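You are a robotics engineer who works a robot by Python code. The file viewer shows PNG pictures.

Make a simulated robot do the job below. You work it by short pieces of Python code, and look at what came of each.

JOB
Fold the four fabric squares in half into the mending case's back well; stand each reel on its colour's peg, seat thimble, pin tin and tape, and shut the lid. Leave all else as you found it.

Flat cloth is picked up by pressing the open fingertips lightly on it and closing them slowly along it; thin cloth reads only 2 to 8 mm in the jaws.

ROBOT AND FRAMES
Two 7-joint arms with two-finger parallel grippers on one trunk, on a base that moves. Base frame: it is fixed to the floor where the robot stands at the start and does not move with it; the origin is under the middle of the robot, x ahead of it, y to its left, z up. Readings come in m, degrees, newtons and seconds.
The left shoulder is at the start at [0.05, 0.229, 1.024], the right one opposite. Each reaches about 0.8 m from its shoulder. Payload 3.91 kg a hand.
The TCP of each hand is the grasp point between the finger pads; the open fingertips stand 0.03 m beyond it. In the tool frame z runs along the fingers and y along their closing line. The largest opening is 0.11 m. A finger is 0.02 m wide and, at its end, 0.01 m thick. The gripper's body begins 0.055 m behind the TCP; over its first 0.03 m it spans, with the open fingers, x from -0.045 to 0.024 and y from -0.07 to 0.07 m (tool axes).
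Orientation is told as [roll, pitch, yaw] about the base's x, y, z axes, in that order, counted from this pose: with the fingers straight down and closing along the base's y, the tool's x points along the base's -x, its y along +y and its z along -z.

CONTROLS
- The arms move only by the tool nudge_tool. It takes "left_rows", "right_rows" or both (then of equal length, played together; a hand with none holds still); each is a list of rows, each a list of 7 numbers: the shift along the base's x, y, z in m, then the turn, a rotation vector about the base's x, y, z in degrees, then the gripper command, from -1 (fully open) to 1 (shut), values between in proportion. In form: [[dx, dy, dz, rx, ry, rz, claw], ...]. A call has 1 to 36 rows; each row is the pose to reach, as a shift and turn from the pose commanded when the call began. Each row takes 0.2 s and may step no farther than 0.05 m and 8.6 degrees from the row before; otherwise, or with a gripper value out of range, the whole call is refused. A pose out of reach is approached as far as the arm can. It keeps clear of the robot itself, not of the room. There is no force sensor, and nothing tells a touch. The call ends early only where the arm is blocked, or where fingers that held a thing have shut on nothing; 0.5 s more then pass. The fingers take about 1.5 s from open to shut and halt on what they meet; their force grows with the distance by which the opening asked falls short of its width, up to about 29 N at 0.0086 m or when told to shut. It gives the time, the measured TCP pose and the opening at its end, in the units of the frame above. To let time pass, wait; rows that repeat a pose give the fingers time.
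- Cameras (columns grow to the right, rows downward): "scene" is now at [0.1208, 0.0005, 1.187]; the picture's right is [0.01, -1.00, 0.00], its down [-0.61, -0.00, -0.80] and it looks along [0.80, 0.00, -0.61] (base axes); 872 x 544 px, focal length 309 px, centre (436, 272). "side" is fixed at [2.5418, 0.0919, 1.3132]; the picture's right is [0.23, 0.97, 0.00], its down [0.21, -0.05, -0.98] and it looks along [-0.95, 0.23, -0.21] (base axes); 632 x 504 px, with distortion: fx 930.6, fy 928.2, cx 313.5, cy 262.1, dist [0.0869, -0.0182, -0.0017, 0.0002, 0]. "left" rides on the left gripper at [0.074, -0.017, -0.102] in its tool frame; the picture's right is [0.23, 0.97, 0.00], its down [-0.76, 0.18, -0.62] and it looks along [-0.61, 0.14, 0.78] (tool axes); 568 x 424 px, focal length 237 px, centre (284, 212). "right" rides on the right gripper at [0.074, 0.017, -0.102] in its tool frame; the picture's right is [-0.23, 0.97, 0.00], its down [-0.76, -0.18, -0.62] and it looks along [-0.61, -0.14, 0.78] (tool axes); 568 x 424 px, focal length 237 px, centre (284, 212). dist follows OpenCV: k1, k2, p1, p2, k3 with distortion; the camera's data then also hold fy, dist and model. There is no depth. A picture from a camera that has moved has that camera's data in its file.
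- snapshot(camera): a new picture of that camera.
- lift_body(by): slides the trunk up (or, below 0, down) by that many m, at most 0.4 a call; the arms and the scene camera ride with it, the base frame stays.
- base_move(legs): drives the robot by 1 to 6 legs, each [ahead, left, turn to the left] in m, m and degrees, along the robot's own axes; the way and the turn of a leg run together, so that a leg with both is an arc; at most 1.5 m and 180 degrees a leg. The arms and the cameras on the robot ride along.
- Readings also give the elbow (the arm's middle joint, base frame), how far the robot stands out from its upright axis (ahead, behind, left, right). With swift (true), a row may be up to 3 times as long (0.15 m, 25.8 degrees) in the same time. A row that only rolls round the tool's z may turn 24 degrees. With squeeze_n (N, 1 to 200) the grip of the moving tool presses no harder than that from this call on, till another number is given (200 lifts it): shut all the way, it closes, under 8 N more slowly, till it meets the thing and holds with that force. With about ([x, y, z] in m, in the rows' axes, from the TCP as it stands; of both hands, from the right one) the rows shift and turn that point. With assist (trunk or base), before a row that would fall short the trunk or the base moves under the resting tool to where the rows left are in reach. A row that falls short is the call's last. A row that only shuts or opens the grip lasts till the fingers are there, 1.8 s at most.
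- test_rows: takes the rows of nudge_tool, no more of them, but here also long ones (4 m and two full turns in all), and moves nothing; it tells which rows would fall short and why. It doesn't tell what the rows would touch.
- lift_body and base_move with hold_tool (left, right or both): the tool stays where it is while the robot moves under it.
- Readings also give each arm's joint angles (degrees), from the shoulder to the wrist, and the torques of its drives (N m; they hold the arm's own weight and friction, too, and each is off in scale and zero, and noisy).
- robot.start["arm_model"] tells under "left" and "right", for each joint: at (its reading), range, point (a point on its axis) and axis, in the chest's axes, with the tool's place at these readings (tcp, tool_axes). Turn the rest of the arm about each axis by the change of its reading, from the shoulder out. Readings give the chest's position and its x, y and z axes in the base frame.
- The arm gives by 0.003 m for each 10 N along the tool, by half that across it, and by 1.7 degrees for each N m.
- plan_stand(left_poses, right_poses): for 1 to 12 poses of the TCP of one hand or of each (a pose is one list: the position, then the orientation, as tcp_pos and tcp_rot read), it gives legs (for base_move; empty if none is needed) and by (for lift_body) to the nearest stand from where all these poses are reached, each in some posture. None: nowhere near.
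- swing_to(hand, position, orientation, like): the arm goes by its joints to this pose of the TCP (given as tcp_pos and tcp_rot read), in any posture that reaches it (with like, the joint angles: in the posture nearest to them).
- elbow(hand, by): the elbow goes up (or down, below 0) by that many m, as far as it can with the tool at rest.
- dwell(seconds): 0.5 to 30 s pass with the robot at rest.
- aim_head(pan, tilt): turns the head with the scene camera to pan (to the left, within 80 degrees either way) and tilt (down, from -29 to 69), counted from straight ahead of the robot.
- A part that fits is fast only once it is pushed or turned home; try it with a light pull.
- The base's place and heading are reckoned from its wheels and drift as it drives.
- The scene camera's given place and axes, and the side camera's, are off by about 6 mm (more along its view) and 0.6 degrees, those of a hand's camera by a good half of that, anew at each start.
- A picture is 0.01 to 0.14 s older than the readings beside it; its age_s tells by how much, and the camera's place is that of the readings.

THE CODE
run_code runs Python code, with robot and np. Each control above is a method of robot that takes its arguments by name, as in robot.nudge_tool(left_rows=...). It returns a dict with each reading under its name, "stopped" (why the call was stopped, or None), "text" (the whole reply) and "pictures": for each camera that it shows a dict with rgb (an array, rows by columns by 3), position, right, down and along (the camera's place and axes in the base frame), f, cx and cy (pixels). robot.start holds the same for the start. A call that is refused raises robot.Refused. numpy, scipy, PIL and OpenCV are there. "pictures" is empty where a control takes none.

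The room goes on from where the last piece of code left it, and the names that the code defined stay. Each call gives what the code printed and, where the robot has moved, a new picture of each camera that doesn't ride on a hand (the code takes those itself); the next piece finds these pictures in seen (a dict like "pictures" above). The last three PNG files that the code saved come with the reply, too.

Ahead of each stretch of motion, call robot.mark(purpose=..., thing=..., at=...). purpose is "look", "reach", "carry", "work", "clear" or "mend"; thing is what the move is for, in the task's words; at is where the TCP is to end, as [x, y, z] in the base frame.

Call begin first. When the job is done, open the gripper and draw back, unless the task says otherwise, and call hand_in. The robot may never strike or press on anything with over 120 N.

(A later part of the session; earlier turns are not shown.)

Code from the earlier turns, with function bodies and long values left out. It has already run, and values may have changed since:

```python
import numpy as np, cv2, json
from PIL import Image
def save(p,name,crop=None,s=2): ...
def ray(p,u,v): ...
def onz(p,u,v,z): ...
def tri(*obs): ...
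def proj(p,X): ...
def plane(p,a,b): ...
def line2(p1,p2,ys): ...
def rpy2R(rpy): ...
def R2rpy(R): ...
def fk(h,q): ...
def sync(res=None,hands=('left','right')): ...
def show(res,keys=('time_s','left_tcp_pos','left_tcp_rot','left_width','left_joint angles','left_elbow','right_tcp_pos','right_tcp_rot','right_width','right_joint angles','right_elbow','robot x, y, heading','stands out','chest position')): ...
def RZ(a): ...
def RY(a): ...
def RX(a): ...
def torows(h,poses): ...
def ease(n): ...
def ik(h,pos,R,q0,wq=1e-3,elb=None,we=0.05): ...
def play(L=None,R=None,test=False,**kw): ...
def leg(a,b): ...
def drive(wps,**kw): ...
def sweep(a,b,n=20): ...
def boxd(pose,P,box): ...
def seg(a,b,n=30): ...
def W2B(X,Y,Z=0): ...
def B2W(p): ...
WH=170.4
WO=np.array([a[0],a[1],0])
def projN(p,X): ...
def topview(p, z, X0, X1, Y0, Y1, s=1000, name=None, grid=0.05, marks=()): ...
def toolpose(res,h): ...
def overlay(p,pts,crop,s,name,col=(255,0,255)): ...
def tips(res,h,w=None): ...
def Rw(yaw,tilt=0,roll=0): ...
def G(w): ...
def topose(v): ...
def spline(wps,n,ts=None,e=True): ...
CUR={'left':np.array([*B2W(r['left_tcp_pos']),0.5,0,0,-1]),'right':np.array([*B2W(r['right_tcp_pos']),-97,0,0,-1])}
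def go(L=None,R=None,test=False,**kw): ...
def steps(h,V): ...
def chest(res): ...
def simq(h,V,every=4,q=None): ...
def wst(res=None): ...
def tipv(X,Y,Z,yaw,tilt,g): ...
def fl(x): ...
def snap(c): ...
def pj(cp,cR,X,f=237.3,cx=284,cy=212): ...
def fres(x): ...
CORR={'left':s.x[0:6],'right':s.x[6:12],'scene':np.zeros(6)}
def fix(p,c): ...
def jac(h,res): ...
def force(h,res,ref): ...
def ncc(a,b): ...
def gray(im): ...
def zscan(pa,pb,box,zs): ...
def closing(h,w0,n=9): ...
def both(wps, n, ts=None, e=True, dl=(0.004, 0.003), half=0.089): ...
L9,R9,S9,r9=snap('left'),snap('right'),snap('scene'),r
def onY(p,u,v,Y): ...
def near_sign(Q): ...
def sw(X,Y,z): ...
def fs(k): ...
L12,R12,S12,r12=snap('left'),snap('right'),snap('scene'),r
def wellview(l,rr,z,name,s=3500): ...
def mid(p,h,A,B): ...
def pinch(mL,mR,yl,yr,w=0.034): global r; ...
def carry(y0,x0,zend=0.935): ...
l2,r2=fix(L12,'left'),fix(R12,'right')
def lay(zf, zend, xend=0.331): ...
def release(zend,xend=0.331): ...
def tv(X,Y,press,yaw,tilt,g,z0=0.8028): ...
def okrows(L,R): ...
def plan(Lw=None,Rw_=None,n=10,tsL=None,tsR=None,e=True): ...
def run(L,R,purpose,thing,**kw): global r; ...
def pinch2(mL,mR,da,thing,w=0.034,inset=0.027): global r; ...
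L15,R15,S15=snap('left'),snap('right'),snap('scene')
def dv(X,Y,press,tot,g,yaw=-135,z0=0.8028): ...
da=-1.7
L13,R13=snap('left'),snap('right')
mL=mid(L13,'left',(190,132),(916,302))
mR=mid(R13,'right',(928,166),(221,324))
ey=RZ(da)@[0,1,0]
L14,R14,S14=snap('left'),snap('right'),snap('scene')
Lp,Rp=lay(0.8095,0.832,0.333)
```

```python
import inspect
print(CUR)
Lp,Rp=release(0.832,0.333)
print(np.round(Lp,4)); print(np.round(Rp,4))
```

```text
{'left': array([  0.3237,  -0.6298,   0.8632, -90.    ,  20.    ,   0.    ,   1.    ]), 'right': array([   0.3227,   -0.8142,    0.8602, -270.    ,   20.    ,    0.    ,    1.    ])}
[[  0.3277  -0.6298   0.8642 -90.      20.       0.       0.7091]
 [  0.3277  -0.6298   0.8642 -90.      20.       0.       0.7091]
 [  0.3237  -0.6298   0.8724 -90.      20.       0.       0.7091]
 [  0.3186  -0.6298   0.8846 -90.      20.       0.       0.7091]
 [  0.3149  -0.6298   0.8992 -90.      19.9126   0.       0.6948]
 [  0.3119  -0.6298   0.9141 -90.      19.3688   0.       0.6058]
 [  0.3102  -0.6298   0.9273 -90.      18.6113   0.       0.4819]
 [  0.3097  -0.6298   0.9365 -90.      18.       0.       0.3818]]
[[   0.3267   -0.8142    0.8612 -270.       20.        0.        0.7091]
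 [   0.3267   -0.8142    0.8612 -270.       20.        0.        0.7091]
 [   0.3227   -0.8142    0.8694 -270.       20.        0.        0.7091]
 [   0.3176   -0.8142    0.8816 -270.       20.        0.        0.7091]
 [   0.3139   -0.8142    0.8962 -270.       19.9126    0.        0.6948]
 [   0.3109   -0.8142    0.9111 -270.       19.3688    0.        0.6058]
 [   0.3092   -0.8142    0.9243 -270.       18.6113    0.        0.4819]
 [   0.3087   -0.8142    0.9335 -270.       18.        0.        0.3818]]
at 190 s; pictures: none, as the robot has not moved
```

```python
run(Lp,Rp,'clear','yellow fabric square')
L20,R20=snap('left'),snap('right')
wellview(L20,R20,0.814,'a.png'); save(L20,'b.png',None,2); save(R20,'c.png',None,2)
```

```text
every row is in reach
left W [ 0.3101 -0.6296  0.9363] err mm [ 0.4  0.2 -0.2] w 0.0341 elbow [ 0.0317 -0.4304  1.0678] 
   q [97.9, 1.5, -84.9, 47.3, 79.2, -86.8, -44.4] tau [22.91, -0.44, 6.31, 0.16, -0.37, 0.24, 0.02]
right W [ 0.3086 -0.8146  0.934 ] err mm [-0.2 -0.4  0.5] w 0.0341 elbow [-0.001  -0.9813  1.1279] 
   q [112.5, 23.1, -114.1, 65.4, -76.5, 71.6, 129.3] tau [13.0, -2.15, 3.89, -3.36, -0.28, -0.12, -0.09]
t 191.9 chest [-0.3247 -0.6482  1.0235] None
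at 192 s; pictures: scene, side, a.png, b.png, c.png
```

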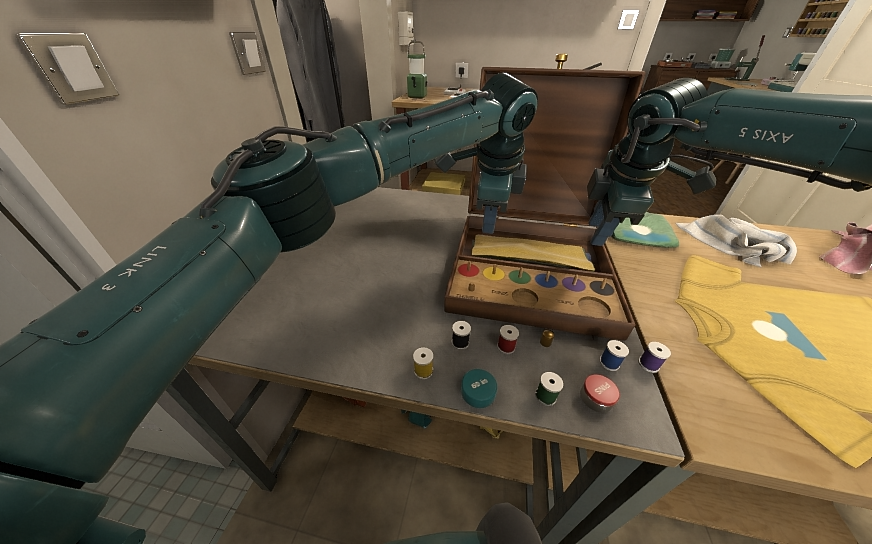

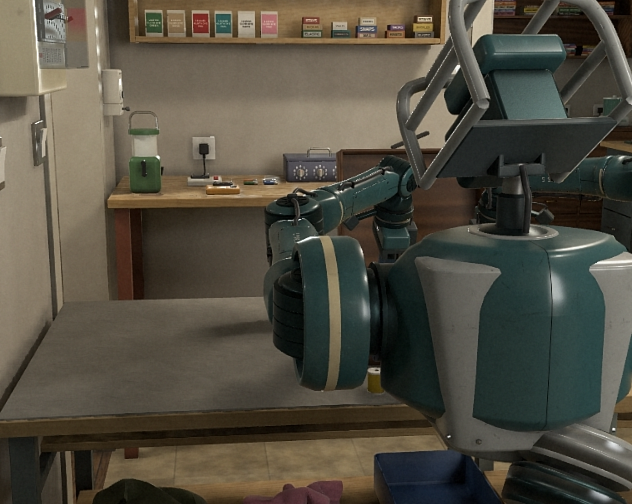

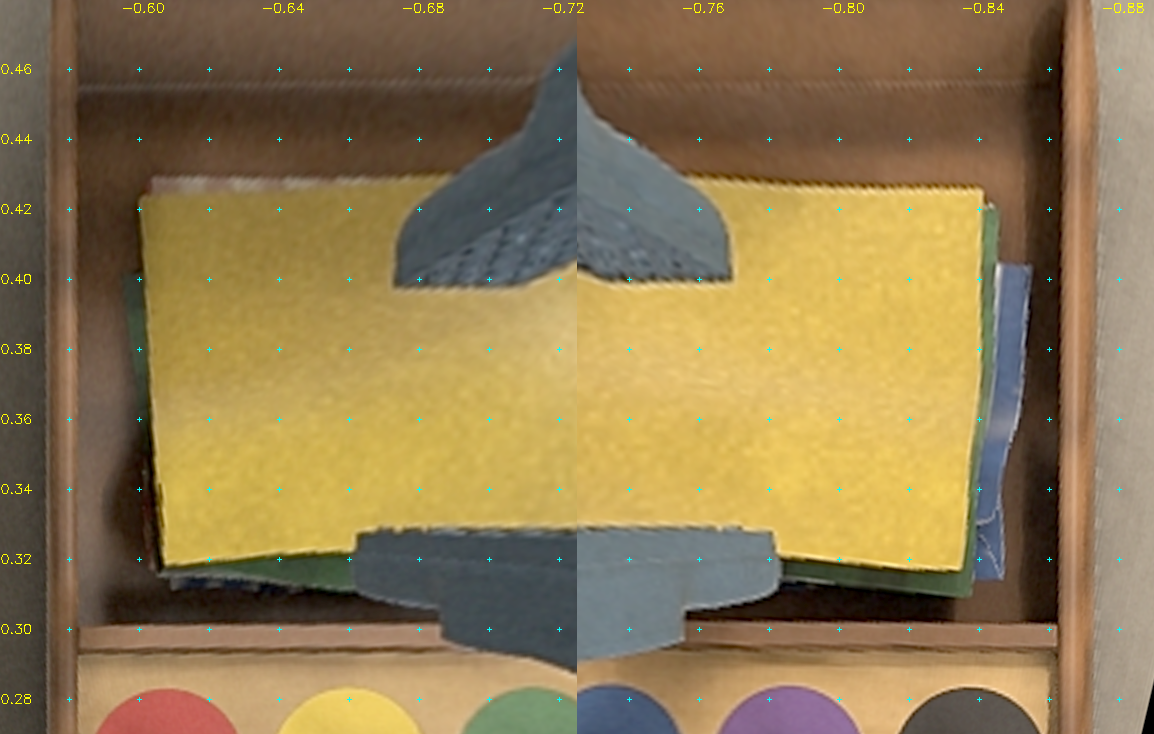

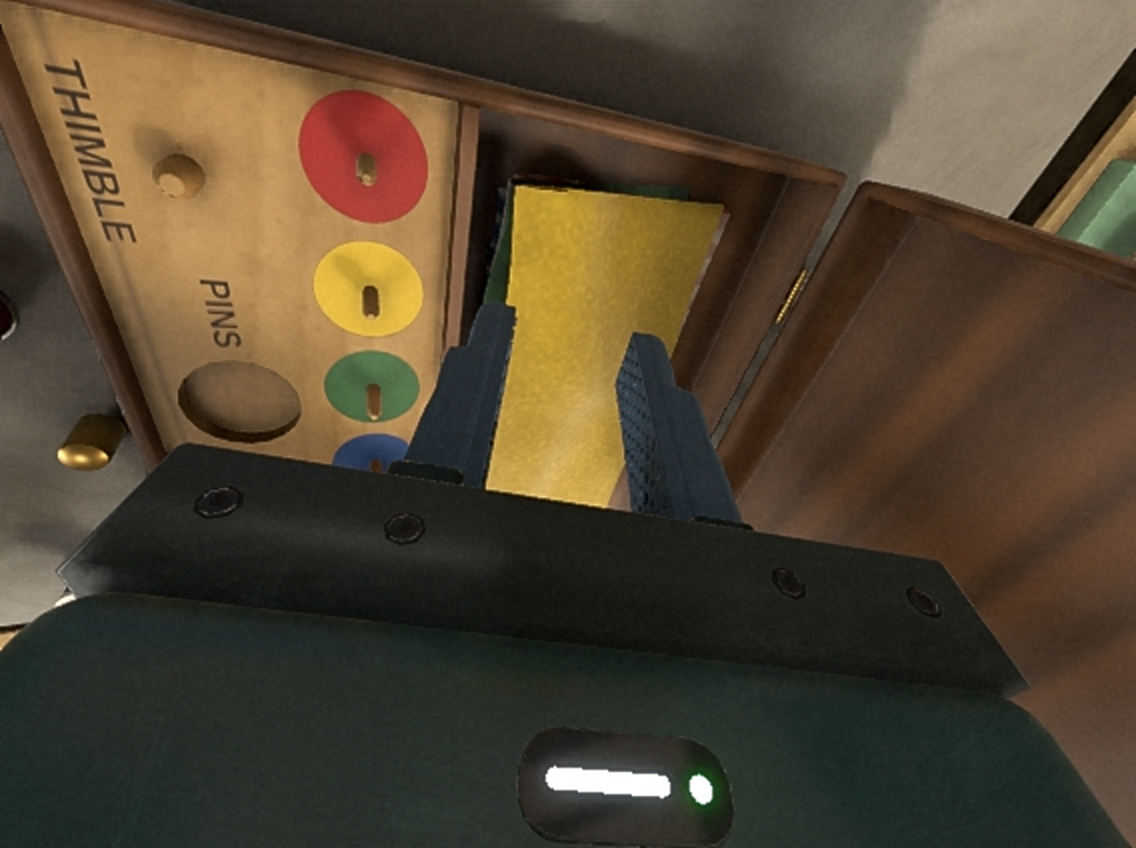

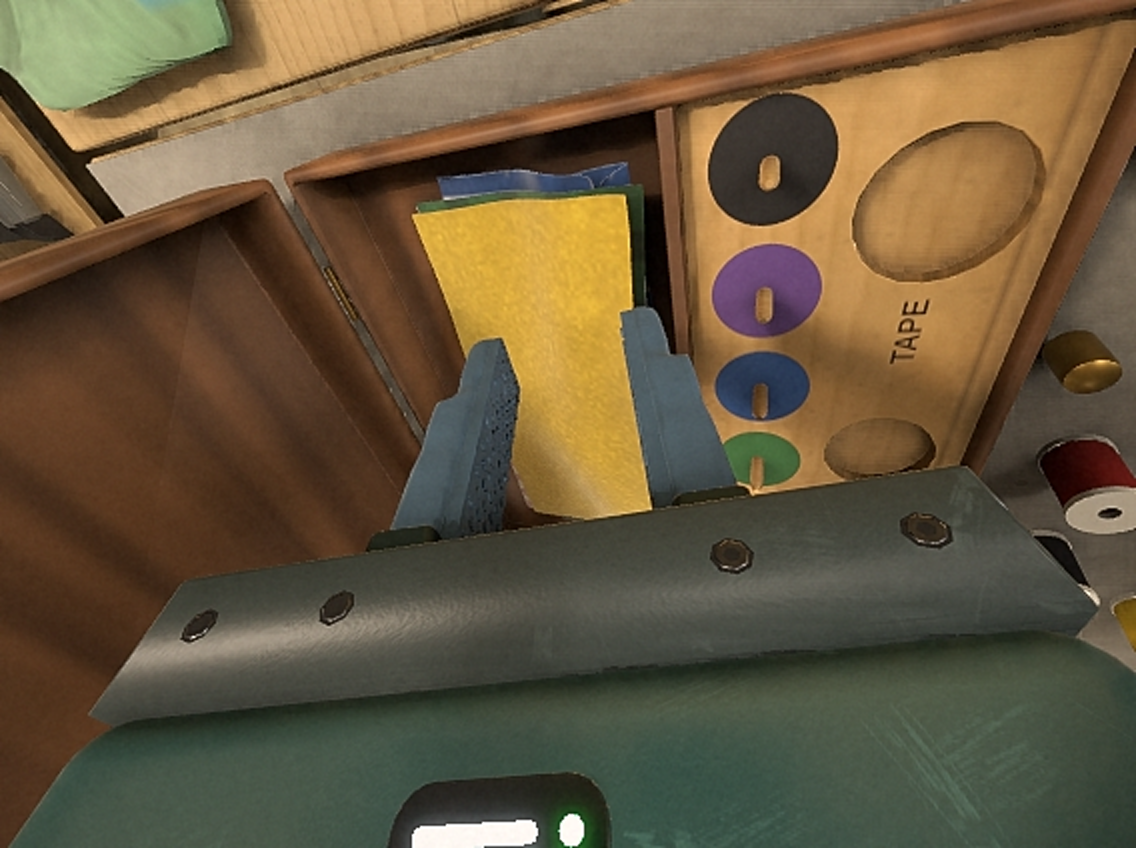

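```python
S20=snap('scene')
save(S20,'a.png',(430,200,650,345),6)
save(S20,'b.png',(400,305,690,425),5)
print(CORR)
```

```text
{'left': array([ 0.0001,  0.0019,  0.0014,  0.0002, -0.0019, -0.0002]), 'right': array([ 0.0004, -0.002 ,  0.0041, -0.0013,  0.0003, -0.0049]), 'scene': array([ 0.0014, -0.0051, -0.003 , -0.0048,  0.0087,  0.0023])}
at 192 s; pictures: a.png, b.png
```

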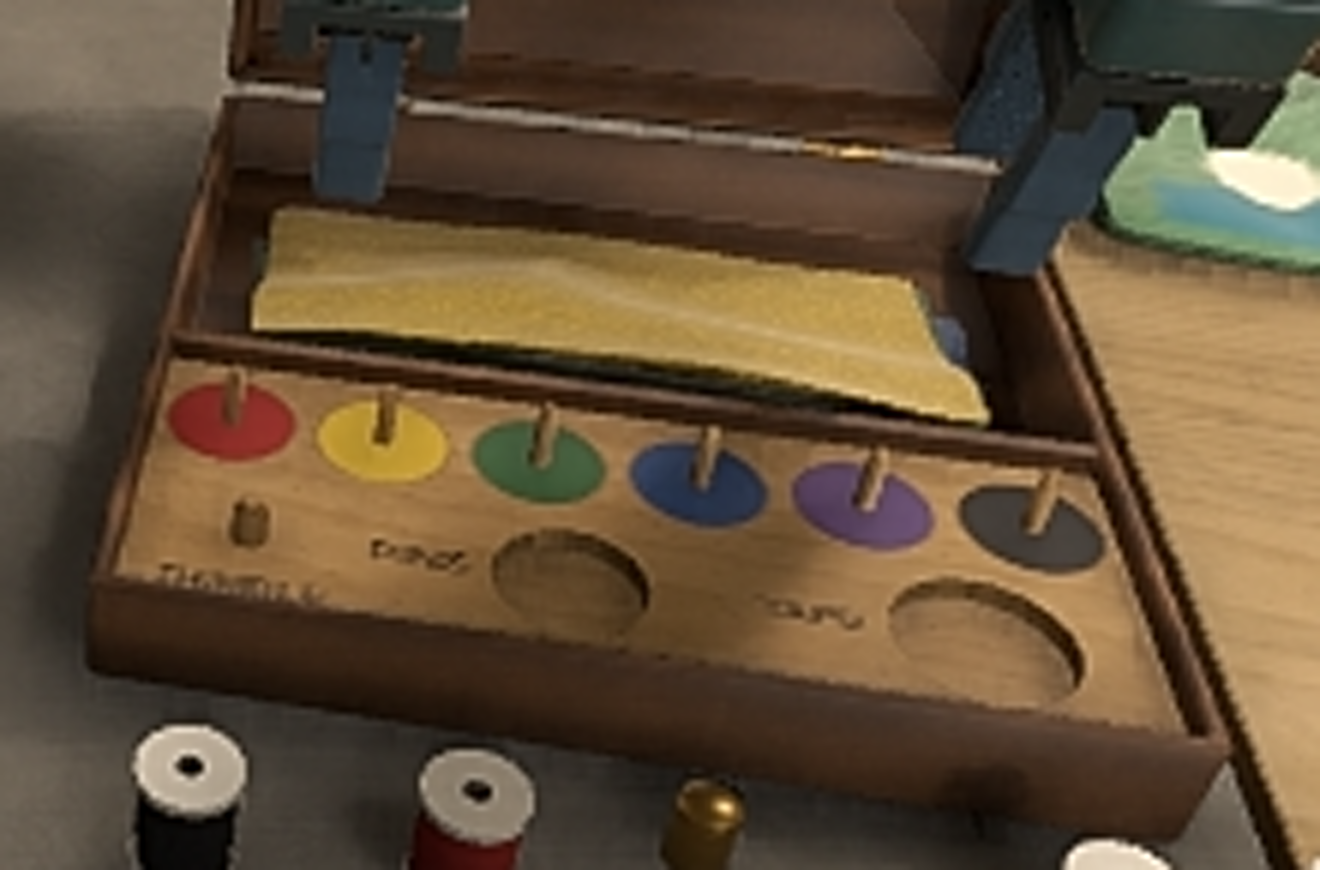

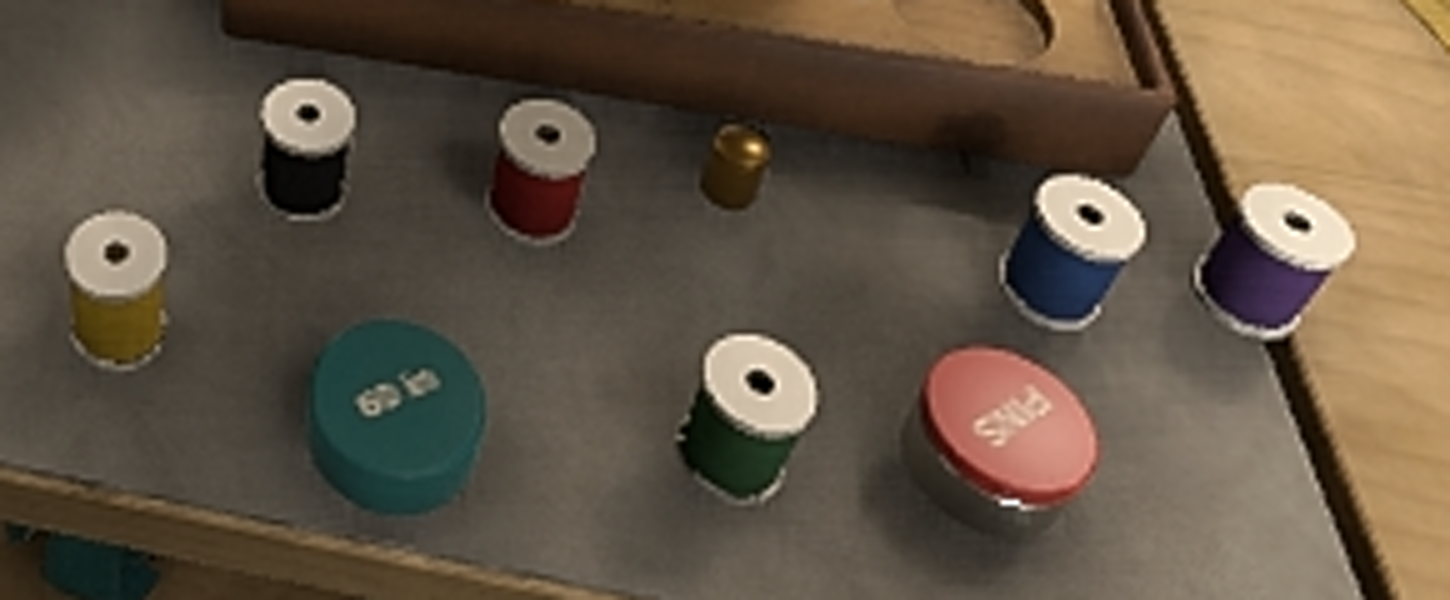

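```python
Sf=fix(S20,'scene');Lf=fix(L20,'left');Rf=fix(R20,'right')
for o in (((Sf,472,255),(Lf,257,93)),((Sf,595,270.3),(Rf,313.5,97.5)),((Sf,475.8,235),(Lf,362,102.5)),((Sf,582.5,247),(Rf,207.5,107))):
    X,e=tri(*o);print(B2W(X).round(4),e)
pics={k:v for k,v in globals().items() if isinstance(v,dict) and 'rgb' in v and 'position' in v}
for k,v in pics.items():
    print(k,v['rgb'].shape[:2],B2W(v['position']).round(3), round(v['f'],1), v['cx'],v['cy'])
```

```text
[ 0.3133 -0.6018  0.8322] [0.002, 0.002]
[ 0.3133 -0.8372  0.8288] [0.0011, 0.0011]
[ 0.4267 -0.5994  0.8115] [0.0016, 0.0016]
[ 0.4302 -0.8386  0.8066] [0.0008, 0.0008]
p (424, 568) [ 0.134 -0.572  0.975] 237.3 284.0 212.0
l (424, 568) [ 0.173 -0.268  0.964] 237.3 284.0 212.0
S0 (544, 872) [0.966 0.109 1.187] 308.8 436.0 272.0
D0 (504, 632) [-1.406 -0.384  1.313] 930.6 313.5 262.1
S1 (544, 872) [1.03  0.031 1.207] 308.8 436.0 272.0
S2 (544, 872) [ 1.041 -1.367  1.207] 308.8 436.0 272.0
S3 (544, 872) [-0.019 -2.243  1.207] 308.8 436.0 272.0
S4 (544, 872) [-0.251 -0.767  1.186] 308.8 436.0 272.0
L4 (424, 568) [-0.156 -0.291  1.134] 237.3 284.0 212.0
S5 (544, 872) [-0.207 -0.63   1.186] 308.8 436.0 272.0
L5 (424, 568) [-0.133 -0.15   1.134] 237.3 284.0 212.0
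R5 (424, 568) [-0.049 -0.828  1.073] 237.3 284.0 212.0
L6 (424, 568) [ 0.132 -0.243  0.973] 237.3 284.0 212.0
R6 (424, 568) [ 0.134 -0.572  0.975] 237.3 284.0 212.0
S6 (544, 872) [-0.206 -0.629  1.186] 308.8 436.0 272.0
rr (424, 568) [ 0.26  -0.882  1.023] 237.3 284.0 212.0
L7 (424, 568) [ 0.138 -0.245  0.934] 237.3 284.0 212.0
R7 (424, 568) [ 0.131 -0.573  0.933] 237.3 284.0 212.0
L9 (424, 568) [ 0.321 -0.553  1.031] 237.3 284.0 212.0
R9 (424, 568) [ 0.318 -0.879  1.03 ] 237.3 284.0 212.0
S9 (544, 872) [-0.206 -0.629  1.186] 308.8 436.0 272.0
L10 (424, 568) [ 0.291 -0.558  0.937] 237.3 284.0 212.0
R10 (424, 568) [ 0.287 -0.885  0.937] 237.3 284.0 212.0
L11 (424, 568) [ 0.329 -0.558  0.974] 237.3 284.0 212.0
R11 (424, 568) [ 0.328 -0.885  0.973] 237.3 284.0 212.0
S11 (544, 872) [-0.206 -0.629  1.186] 308.8 436.0 272.0
ss (544, 872) [-0.205 -0.63   1.192] 308.8 436.0 272.0
L12 (424, 568) [ 0.263 -0.559  1.022] 237.3 284.0 212.0
R12 (424, 568) [ 0.262 -0.886  1.021] 237.3 284.0 212.0
S12 (544, 872) [-0.206 -0.629  1.186] 308.8 436.0 272.0
L13 (424, 568) [ 0.151 -0.243  0.963] 237.3 284.0 212.0
R13 (424, 568) [ 0.135 -0.578  0.961] 237.3 284.0 212.0
L14 (424, 568) [ 0.333 -0.555  1.022] 237.3 284.0 212.0
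R14 (424, 568) [ 0.329 -0.889  1.021] 237.3 284.0 212.0
S14 (544, 872) [-0.206 -0.629  1.186] 308.8 436.0 272.0
l2 (424, 568) [ 0.264 -0.561  1.022] 237.3 284.0 212.0
r2 (424, 568) [ 0.263 -0.885  1.017] 237.3 284.0 212.0
L15 (424, 568) [ 0.262 -0.556  1.025] 237.3 284.0 212.0
R15 (424, 568) [ 0.257 -0.874  1.026] 237.3 284.0 212.0
S15 (544, 872) [-0.206 -0.629  1.185] 308.8 436.0 272.0
L20 (424, 568) [ 0.261 -0.556  1.027] 237.3 284.0 212.0
R20 (424, 568) [ 0.26  -0.889  1.027] 237.3 284.0 212.0
S20 (544, 872) [-0.206 -0.629  1.186] 308.8 436.0 272.0
Sf (544, 872) [-0.205 -0.63   1.192] 308.8 436.0 272.0
Lf (424, 568) [ 0.262 -0.558  1.028] 237.3 284.0 212.0
Rf (424, 568) [ 0.261 -0.888  1.022] 237.3 284.0 212.0
at 192 s; pictures: none, as the robot has not moved
```

```python
def onX(p,u,v,X):
    o,d=ray(p,u,v);ow=B2W(o);dw=B2W(o+d)-ow;return ow+dw*(X-ow[0])/dw[0]
for (a,b),X in (((252,330),0.3133),((400,335),0.316),((520,338),0.318),((640,352),0.319),((760,375),0.318),((880,400),0.316),((990,422),0.3133)):
    print(onX(Sf,430+a/6,200+b/6,X).round(4))
print('ridge',onX(Sf,430+540/6,200+262/6,0.365).round(4))
A=topview(Lf,0.83,0.16,0.32,-0.89,-0.56,4000,name='a.png',grid=0.02)
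B=topview(Rf,0.826,0.16,0.32,-0.89,-0.56,4000,name='b.png',grid=0.02)
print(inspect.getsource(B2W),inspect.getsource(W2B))
```

```text
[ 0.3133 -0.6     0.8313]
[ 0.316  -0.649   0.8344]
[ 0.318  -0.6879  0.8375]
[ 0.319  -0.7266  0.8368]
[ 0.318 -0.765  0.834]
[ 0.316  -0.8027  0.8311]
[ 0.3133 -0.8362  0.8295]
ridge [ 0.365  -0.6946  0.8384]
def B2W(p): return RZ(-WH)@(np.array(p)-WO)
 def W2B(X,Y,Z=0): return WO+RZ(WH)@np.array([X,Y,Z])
at 192 s; pictures: a.png, b.png
```

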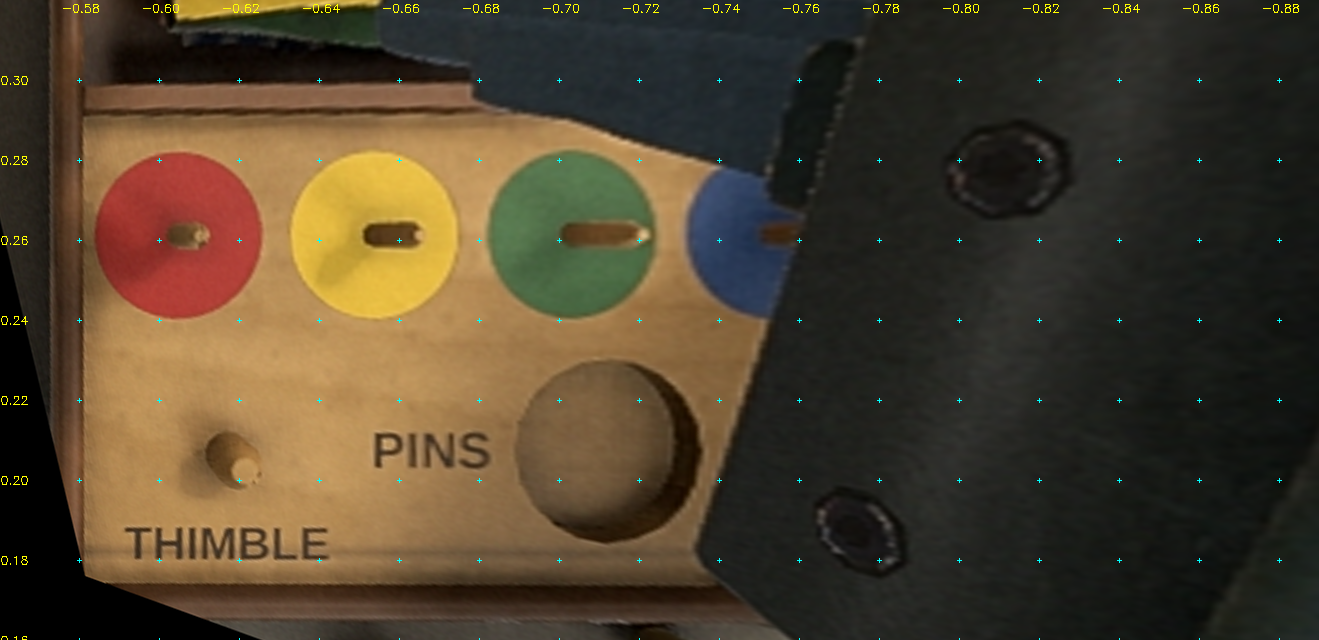

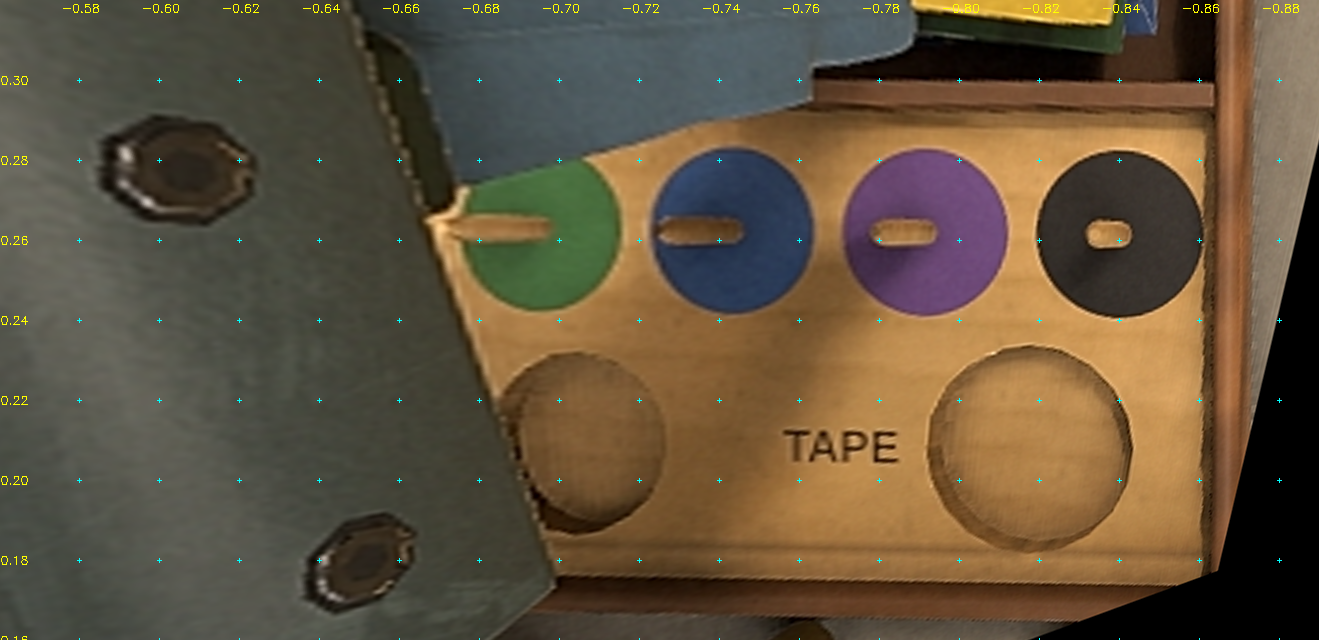

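```python
ims=[cv2.resize(np.ascontiguousarray(p['rgb'][222:285,455:615]),None,fx=7,fy=7,interpolation=cv2.INTER_CUBIC) for p in (S9,S12,S14,S15)]
Image.fromarray((255*(np.concatenate(ims,0)/255.)**0.7).astype(np.uint8)).save('a.png')
wellview(l2,r2,0.812,'b.png',3000);wellview(L15,R15,0.812,'c.png',3000)
```

```text
at 192 s; pictures: a.png, b.png, c.png
```

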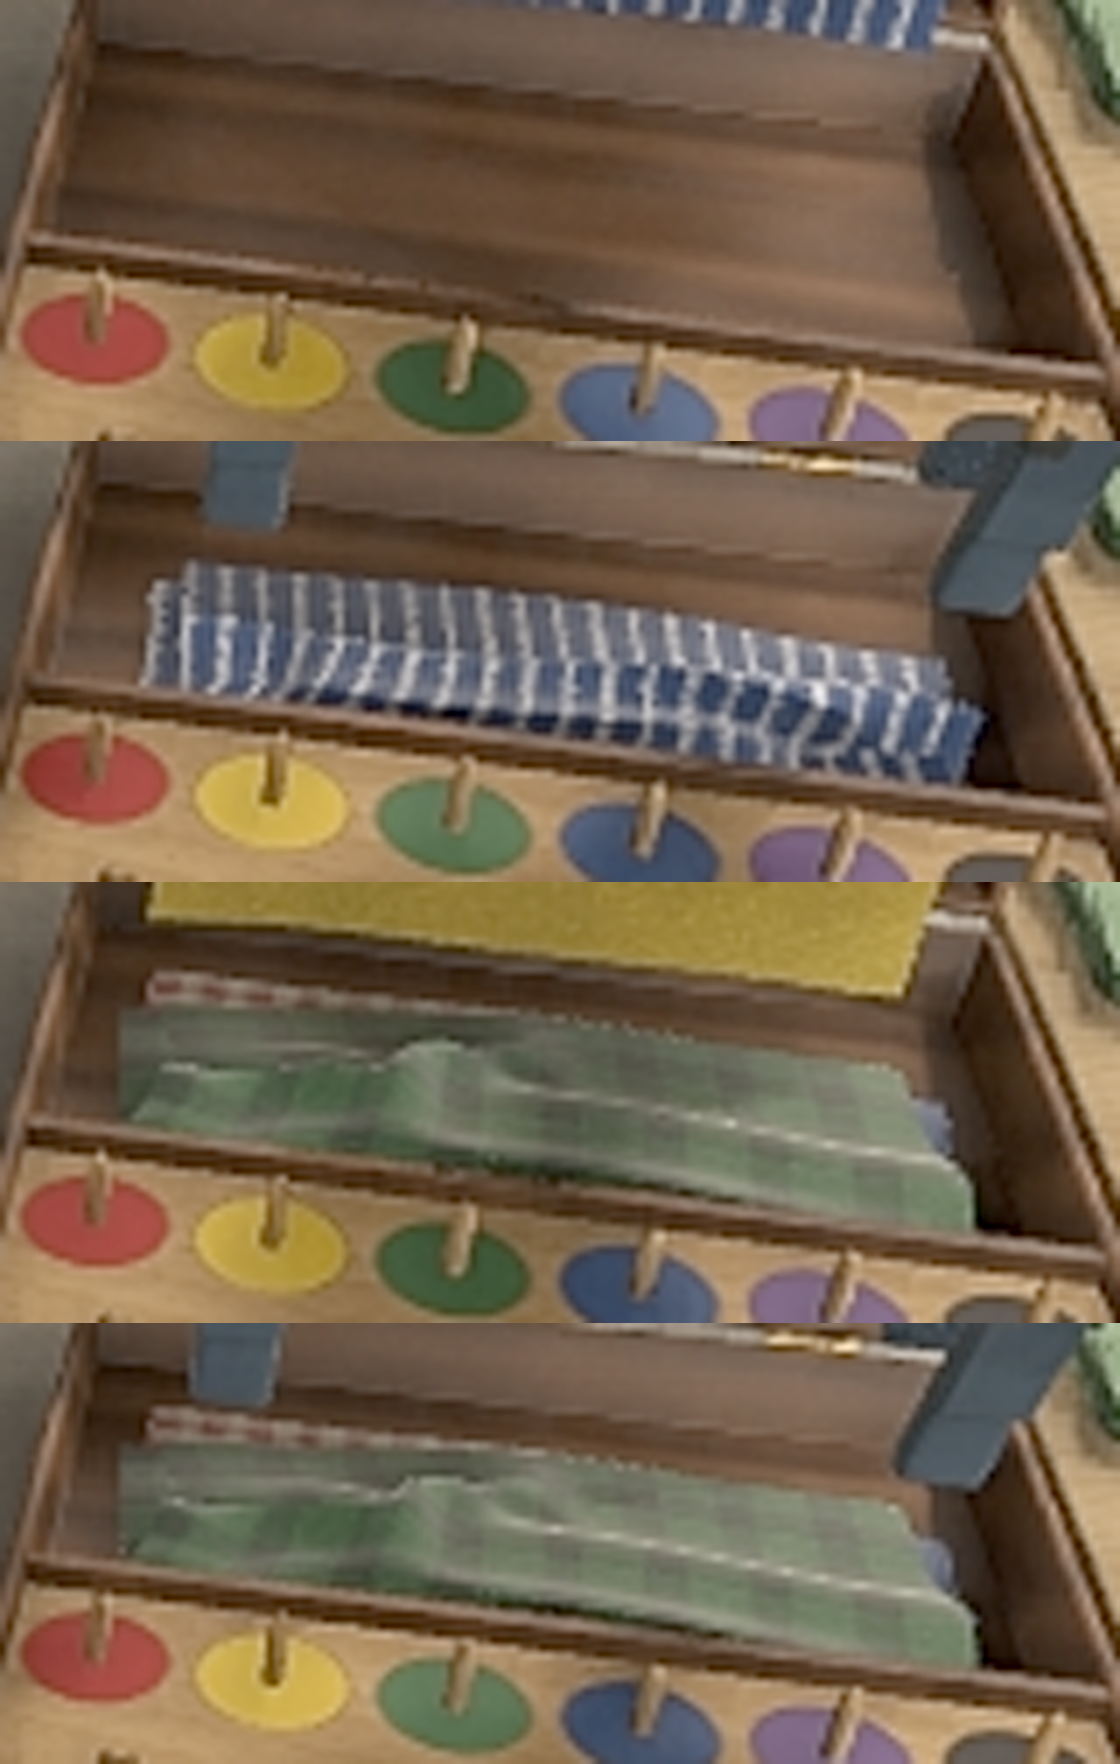

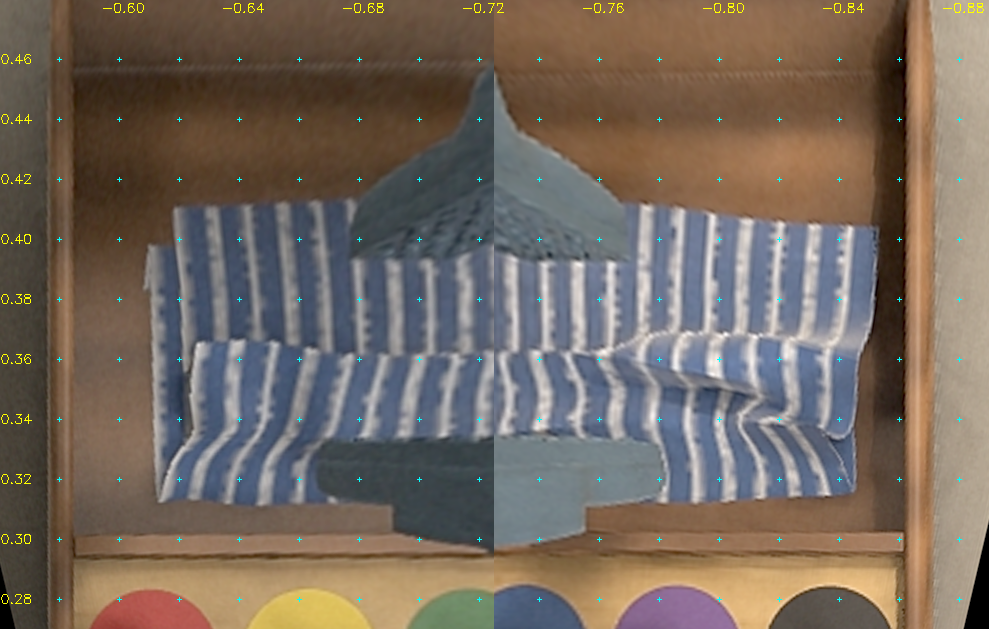

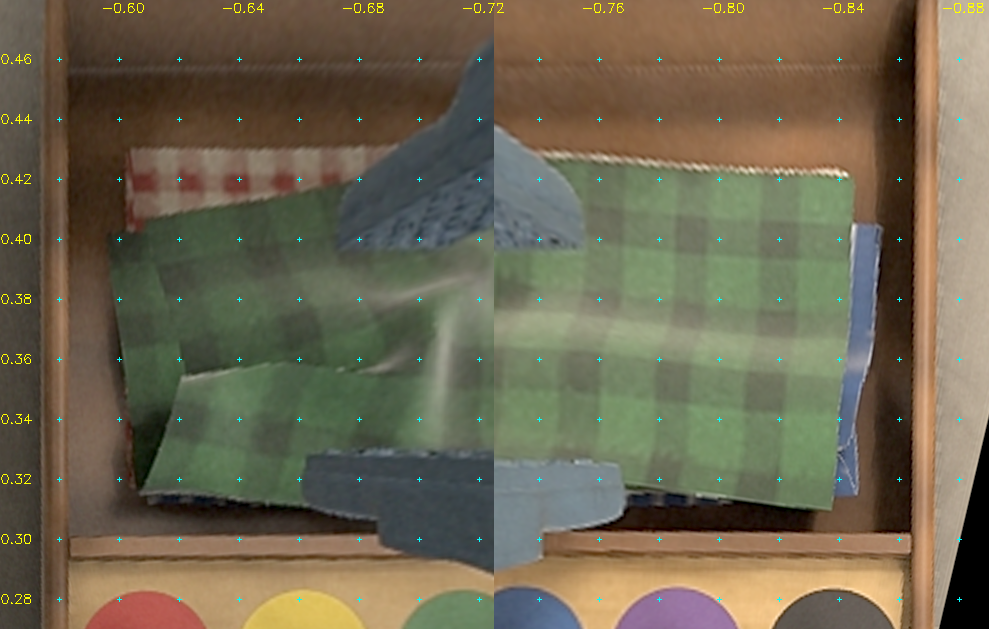

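```python
from scipy.optimize import least_squares
from scipy.ndimage import map_coordinates, gaussian_filter1d
def sample(p,Pw):
    uv=projN(p,Pw@RZ(WH).T+WO)-0.5
    im=p['rgb'].astype(np.float32);H,Wd=im.shape[:2]
    ok=(uv[...,0]>1)&(uv[...,0]<Wd-2)&(uv[...,1]>1)&(uv[...,1]<H-2)
    return np.stack([map_coordinates(im[...,c],[uv[...,1],uv[...,0]],order=1,mode='nearest') for c in range(3)],-1),ok
def fitcirc(p,X,Y,z,R,dr=0.005,ang=(0,360),it=3,thr=0.0005,sign=0,fixR=False,ming=12,n=120):
    for k in range(it):
        th=np.radians(np.linspace(ang[0],ang[1],n,endpoint=False));rs=np.linspace(R-dr,R+dr,61)
        Pw=np.stack([X+np.cos(th)[:,None]*rs,Y+np.sin(th)[:,None]*rs,np.full((n,61),z)],-1)
        c,ok=sample(p,Pw);step=rs[1]-rs[0]
        g=gaussian_filter1d(c,0.0005/step,axis=1,order=1)/step*0.001
        gm=np.linalg.norm(g,axis=2) if sign==0 else sign*g.sum(2)/1.73
        pts=[]
        for i in range(n):
            j=gm[i].argmax()
            if not ok[i].all() or j<3 or j>57 or gm[i,j]<ming: continue
            a,b,c_=gm[i,j-1:j+2];rr_=rs[j]+step*0.5*(a-c_)/(a-2*b+c_)
            pts.append([X+np.cos(th[i])*rr_,Y+np.sin(th[i])*rr_])
        pts=np.array(pts)
        if len(pts)<10: return None
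        f=(lambda v:np.linalg.norm(pts-v[:2],axis=1)-(R if fixR else v[2]))
        # ransac
        best=None;rng=np.random.default_rng(0)
        for _ in range(300):
            s_=pts[rng.choice(len(pts),3,replace=False)]
            try: v=np.linalg.solve(np.c_[2*s_,np.ones(3)],(s_**2).sum(1))
            except: continue
            r_=np.sqrt(max(v[2]+v[0]**2+v[1]**2,0))
            if abs(r_-R)>dr*0.7: continue
            m=np.abs(np.linalg.norm(pts-v[:2],axis=1)-r_)<thr
            if best is None or m.sum()>best[0].sum(): best=(m,np.r_[v[:2],r_])
        if best is None: return None
        pts=pts[best[0]]
        s_=least_squares(f,best[1],loss='soft_l1',f_scale=0.0002,x_scale=0.001)
        X,Y=s_.x[:2];R=R if fixR else s_.x[2];dr=max(dr*0.6,0.002)
    return dict(X=X,Y=Y,z=z,R=R,n=len(pts)/n,rms=float(np.sqrt(np.mean(s_.fun**2))),cam=B2W(p['position']),pts=pts)
def atz(c,z):
    k=(c['cam'][2]-z)/(c['cam'][2]-c['z']);return np.r_[c['cam'][:2]+(np.array([c['X'],c['Y']])-c['cam'][:2])*k,c['R']*k]
PY=[-0.603-0.0475*i for i in range(6)]
DF={}
for nm in ('L9','L10','L11','L12','L14','L15','L20','R9','R10','R11','R12','R14','R15','R20'):
    h='left' if nm[0]=='L' else 'right';p=fix(globals()[nm],h);z=0.834 if h=='left' else 0.830
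    for i in ((0,1,2) if h=='left' else (3,4,5)):
        c=fitcirc(p,0.2615,PY[i],z,0.0205)
        if c and c['n']>0.6: DF[nm,i]=c;print(nm,i,np.round([c['X'],c['Y'],c['R']],4),round(c['n'],2),round(c['rms']*1000,2))
```

```text
L10 0 [ 0.2616 -0.6026  0.0203] 0.97 0.06
L10 1 [ 0.2616 -0.6503  0.0203] 0.69 0.12
L12 0 [ 0.2611 -0.6038  0.0204] 1.0 0.07
L12 1 [ 0.2612 -0.6516  0.0204] 1.0 0.08
L12 2 [ 0.2613 -0.7     0.0206] 1.0 0.14
L15 0 [ 0.2608 -0.604   0.0204] 1.0 0.06
L15 1 [ 0.2609 -0.6519  0.0204] 1.0 0.09
L15 2 [ 0.261  -0.7004  0.0206] 0.98 0.16
L20 0 [ 0.2611 -0.6037  0.0204] 1.0 0.06
L20 1 [ 0.2612 -0.6516  0.0204] 1.0 0.09
L20 2 [ 0.2614 -0.7     0.0206] 0.99 0.13
R10 4 [ 0.2611 -0.7916  0.0204] 0.72 0.12
R10 5 [ 0.2606 -0.8392  0.0205] 1.0 0.09
R12 3 [ 0.262  -0.746   0.0202] 1.0 0.17
R12 4 [ 0.2616 -0.7932  0.0203] 1.0 0.08
R12 5 [ 0.2611 -0.8408  0.0204] 1.0 0.07
R15 3 [ 0.2619 -0.7458  0.0202] 1.0 0.14
R15 4 [ 0.2615 -0.7931  0.0204] 1.0 0.08
R15 5 [ 0.2611 -0.8408  0.0205] 1.0 0.06
R20 3 [ 0.2623 -0.746   0.0202] 1.0 0.16
R20 4 [ 0.2619 -0.7933  0.0204] 1.0 0.09
R20 5 [ 0.2614 -0.8409  0.0204] 1.0 0.07
at 192 s; pictures: none, as the robot has not moved
```

```python
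HOLE={'yellow':(116,251),'black':(308,113),'red':(547,133),'green':(760,381),'blue':(1090,214),'purple':(1297,222)}
RE={}
for k,(a,b) in HOLE.items():
    P=B2W(onz(Sf,400+a/5,305+b/5,0.837))
    c=fitcirc(Sf,P[0],P[1],0.837,0.0145,dr=0.005,sign=-1,ming=5,thr=0.0008)
    RE[k]=np.array([c['X'],c['Y']]);print(k,P.round(4),np.round([c['X'],c['Y'],c['R']],4),c['n'])
# scene bias from the discs
for i in range(6):
    c=fitcirc(Sf,0.2615,PY[i],0.832,0.0205,dr=0.008,ming=4,thr=0.0008);print(i,np.round([c['X'],c['Y'],c['R']],4),c['n'])
topview(Sf,0.837,-0.02,0.20,-0.92,-0.52,3000,name='a.png',grid=0.02)
Lw=[np.array([0.20,-0.595,0.935,-90,8,0,G(0.044)]),np.array([*RE['yellow'],0.895,-90,0,0,G(0.044)])]
Rw1=[np.array([0.22,-0.85,0.932,-270,8,0,G(0.04)]),np.array([*RE['purple'],0.89,-270,0,0,G(0.04)])]
Lp,Rp=plan(Lw,Rw1,n=10);print(len(Lp));simq('left',Lp);simq('right',Rp);go(Lp,Rp,test=True)
for k in('green','black'):
    simq('right',spline([CUR['right'],np.array([*RE[k],0.83,-270,0,0,0])],8),8)
```

```text
yellow [ 0.0505 -0.5611  0.837 ] [ 0.0498 -0.5613  0.014 ] 1.0
black [ 0.1112 -0.6062  0.837 ] [ 0.1108 -0.6065  0.0142] 0.9833333333333333
red [ 0.118  -0.6772  0.837 ] [ 0.117  -0.6775  0.0143] 0.975
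green [ 0.045  -0.7322  0.837 ] [ 0.0447 -0.7323  0.014 ] 0.9916666666666667
blue [ 0.1191 -0.8288  0.837 ] [ 0.1187 -0.8289  0.0141] 0.95
purple [ 0.128  -0.8855  0.837 ] [ 0.1277 -0.8856  0.0139] 0.9166666666666666
0 [ 0.2611 -0.5991  0.0202] 0.95
1 [ 0.2605 -0.6466  0.0198] 0.95
2 [ 0.2601 -0.6943  0.0202] 0.9583333333333334
3 [ 0.2594 -0.7417  0.0201] 0.9083333333333333
4 [ 0.2587 -0.7892  0.0202] 0.8833333333333333
5 [ 0.258  -0.8366  0.02  ] 0.9166666666666666
10
l 3 [ 97.  17. -82.  77.  87. -97. -30.] 0.0 elbow [ 0.0246 -0.3489  1.0643]
l 7 [  94.   29.  -81.  107.   95. -100.  -12.] 0.0 elbow [ 0.0035 -0.2839  1.0468]
l 9 [ 92.  32. -81. 115.  96. -99.  -7.] 0.0 elbow [-0.0036 -0.269   1.0383]
r 3 [ 117.   33. -115.   81.  -73.   78.  133.] 0.0 elbow [-0.0295 -1.03    1.1387]
r 7 [ 120.   45. -117.   99.  -71.   81.  138.] 0.0 elbow [-0.0683 -1.0829  1.1321]
r 9 [ 120.   49. -119.  104.  -72.   80.  139.] 0.0 elbow [-0.0804 -1.0979  1.1245]
every row is in reach
r 7 [ 115.   28. -118.  118.  -76.   67.  172.] 0.0 elbow [-0.0132 -1.0043  1.1342]
r 7 [ 108.    4. -113.   87.  -70.   71.  166.] 0.0 elbow [ 0.0235 -0.8789  1.1124]
at 192 s; pictures: scene, side, a.png
```

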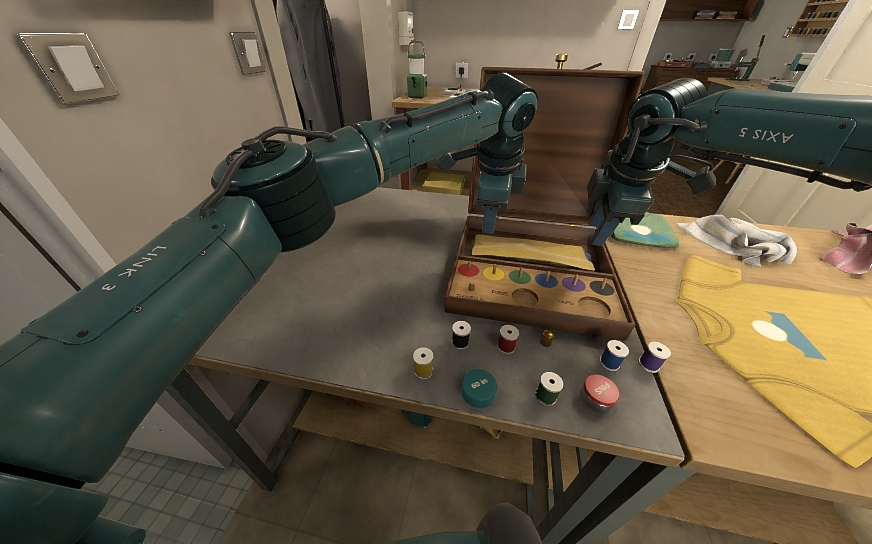

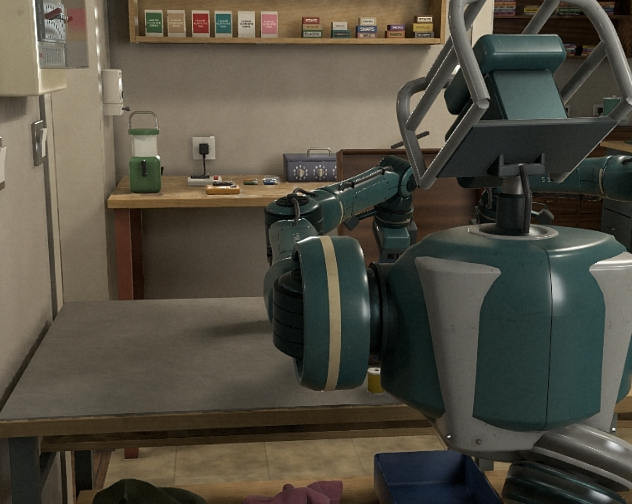

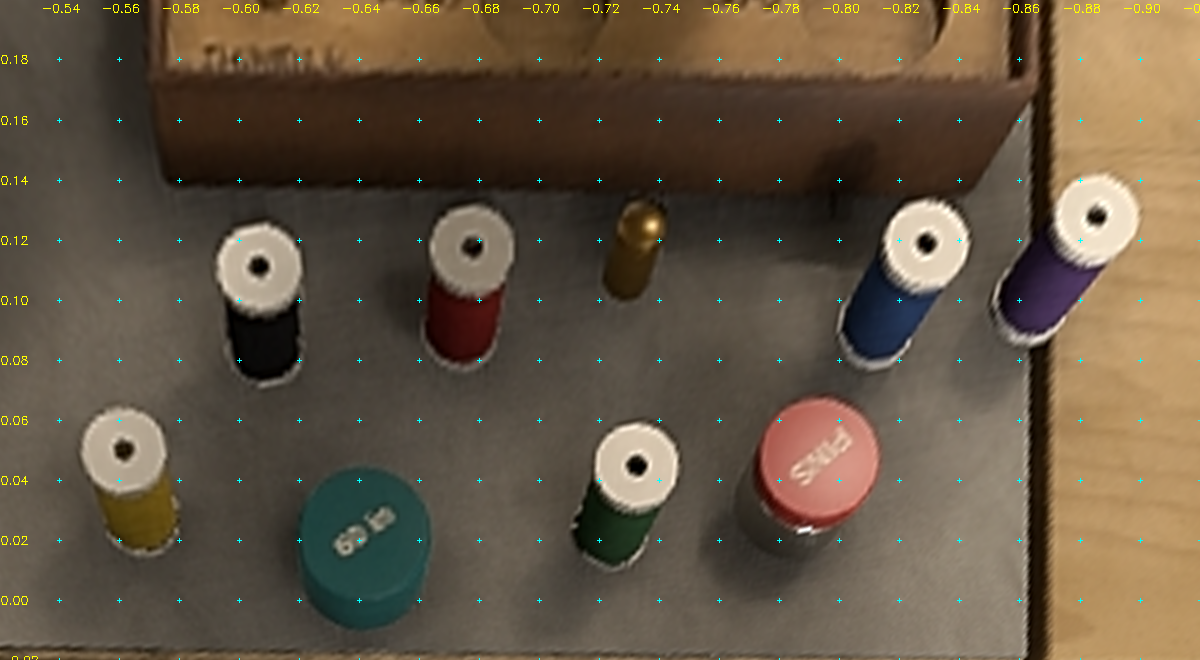

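```python
for k in RE: RE[k]=RE[k]+np.array([0.0015,-0.0045])
Lw=[np.array([0.20,-0.597,0.935,-90,8,0,G(0.042)]),np.array([*RE['yellow'],0.897,-90,0,0,G(0.042)])]
Rw1=[np.array([0.22,-0.853,0.932,-270,8,0,G(0.04)]),np.array([*RE['purple'],0.893,-270,0,0,G(0.04)])]
Lp,Rp=plan(Lw,Rw1,n=10)
run(Lp,Rp,'reach','yellow reel and purple reel')
L21,R21=snap('left'),snap('right')
save(L21,'a.png',None,2);save(R21,'b.png',None,2)
```

```text
every row is in reach
left W [ 0.0512 -0.5651  0.8967] err mm [-0.1  0.7 -0.3] w 0.0422 elbow [-0.0022 -0.2718  1.0389] 
   q [92.5, 31.8, -80.6, 114.8, 96.4, -98.5, -6.4] tau [15.3, -1.04, 8.37, -0.27, -0.05, 0.08, 0.03]
right W [ 0.1295 -0.8906  0.8935] err mm [ 0.3 -0.5  0.5] w 0.0403 elbow [-0.0825 -1.0989  1.1271] 
   q [121.0, 49.0, -119.6, 104.0, -72.2, 80.5, 138.6] tau [9.43, -4.16, 4.28, -2.42, -0.15, 0.04, 0.03]
t 194.3 chest [-0.3247 -0.6482  1.0237] None
at 194 s; pictures: scene, side, a.png, b.png
```

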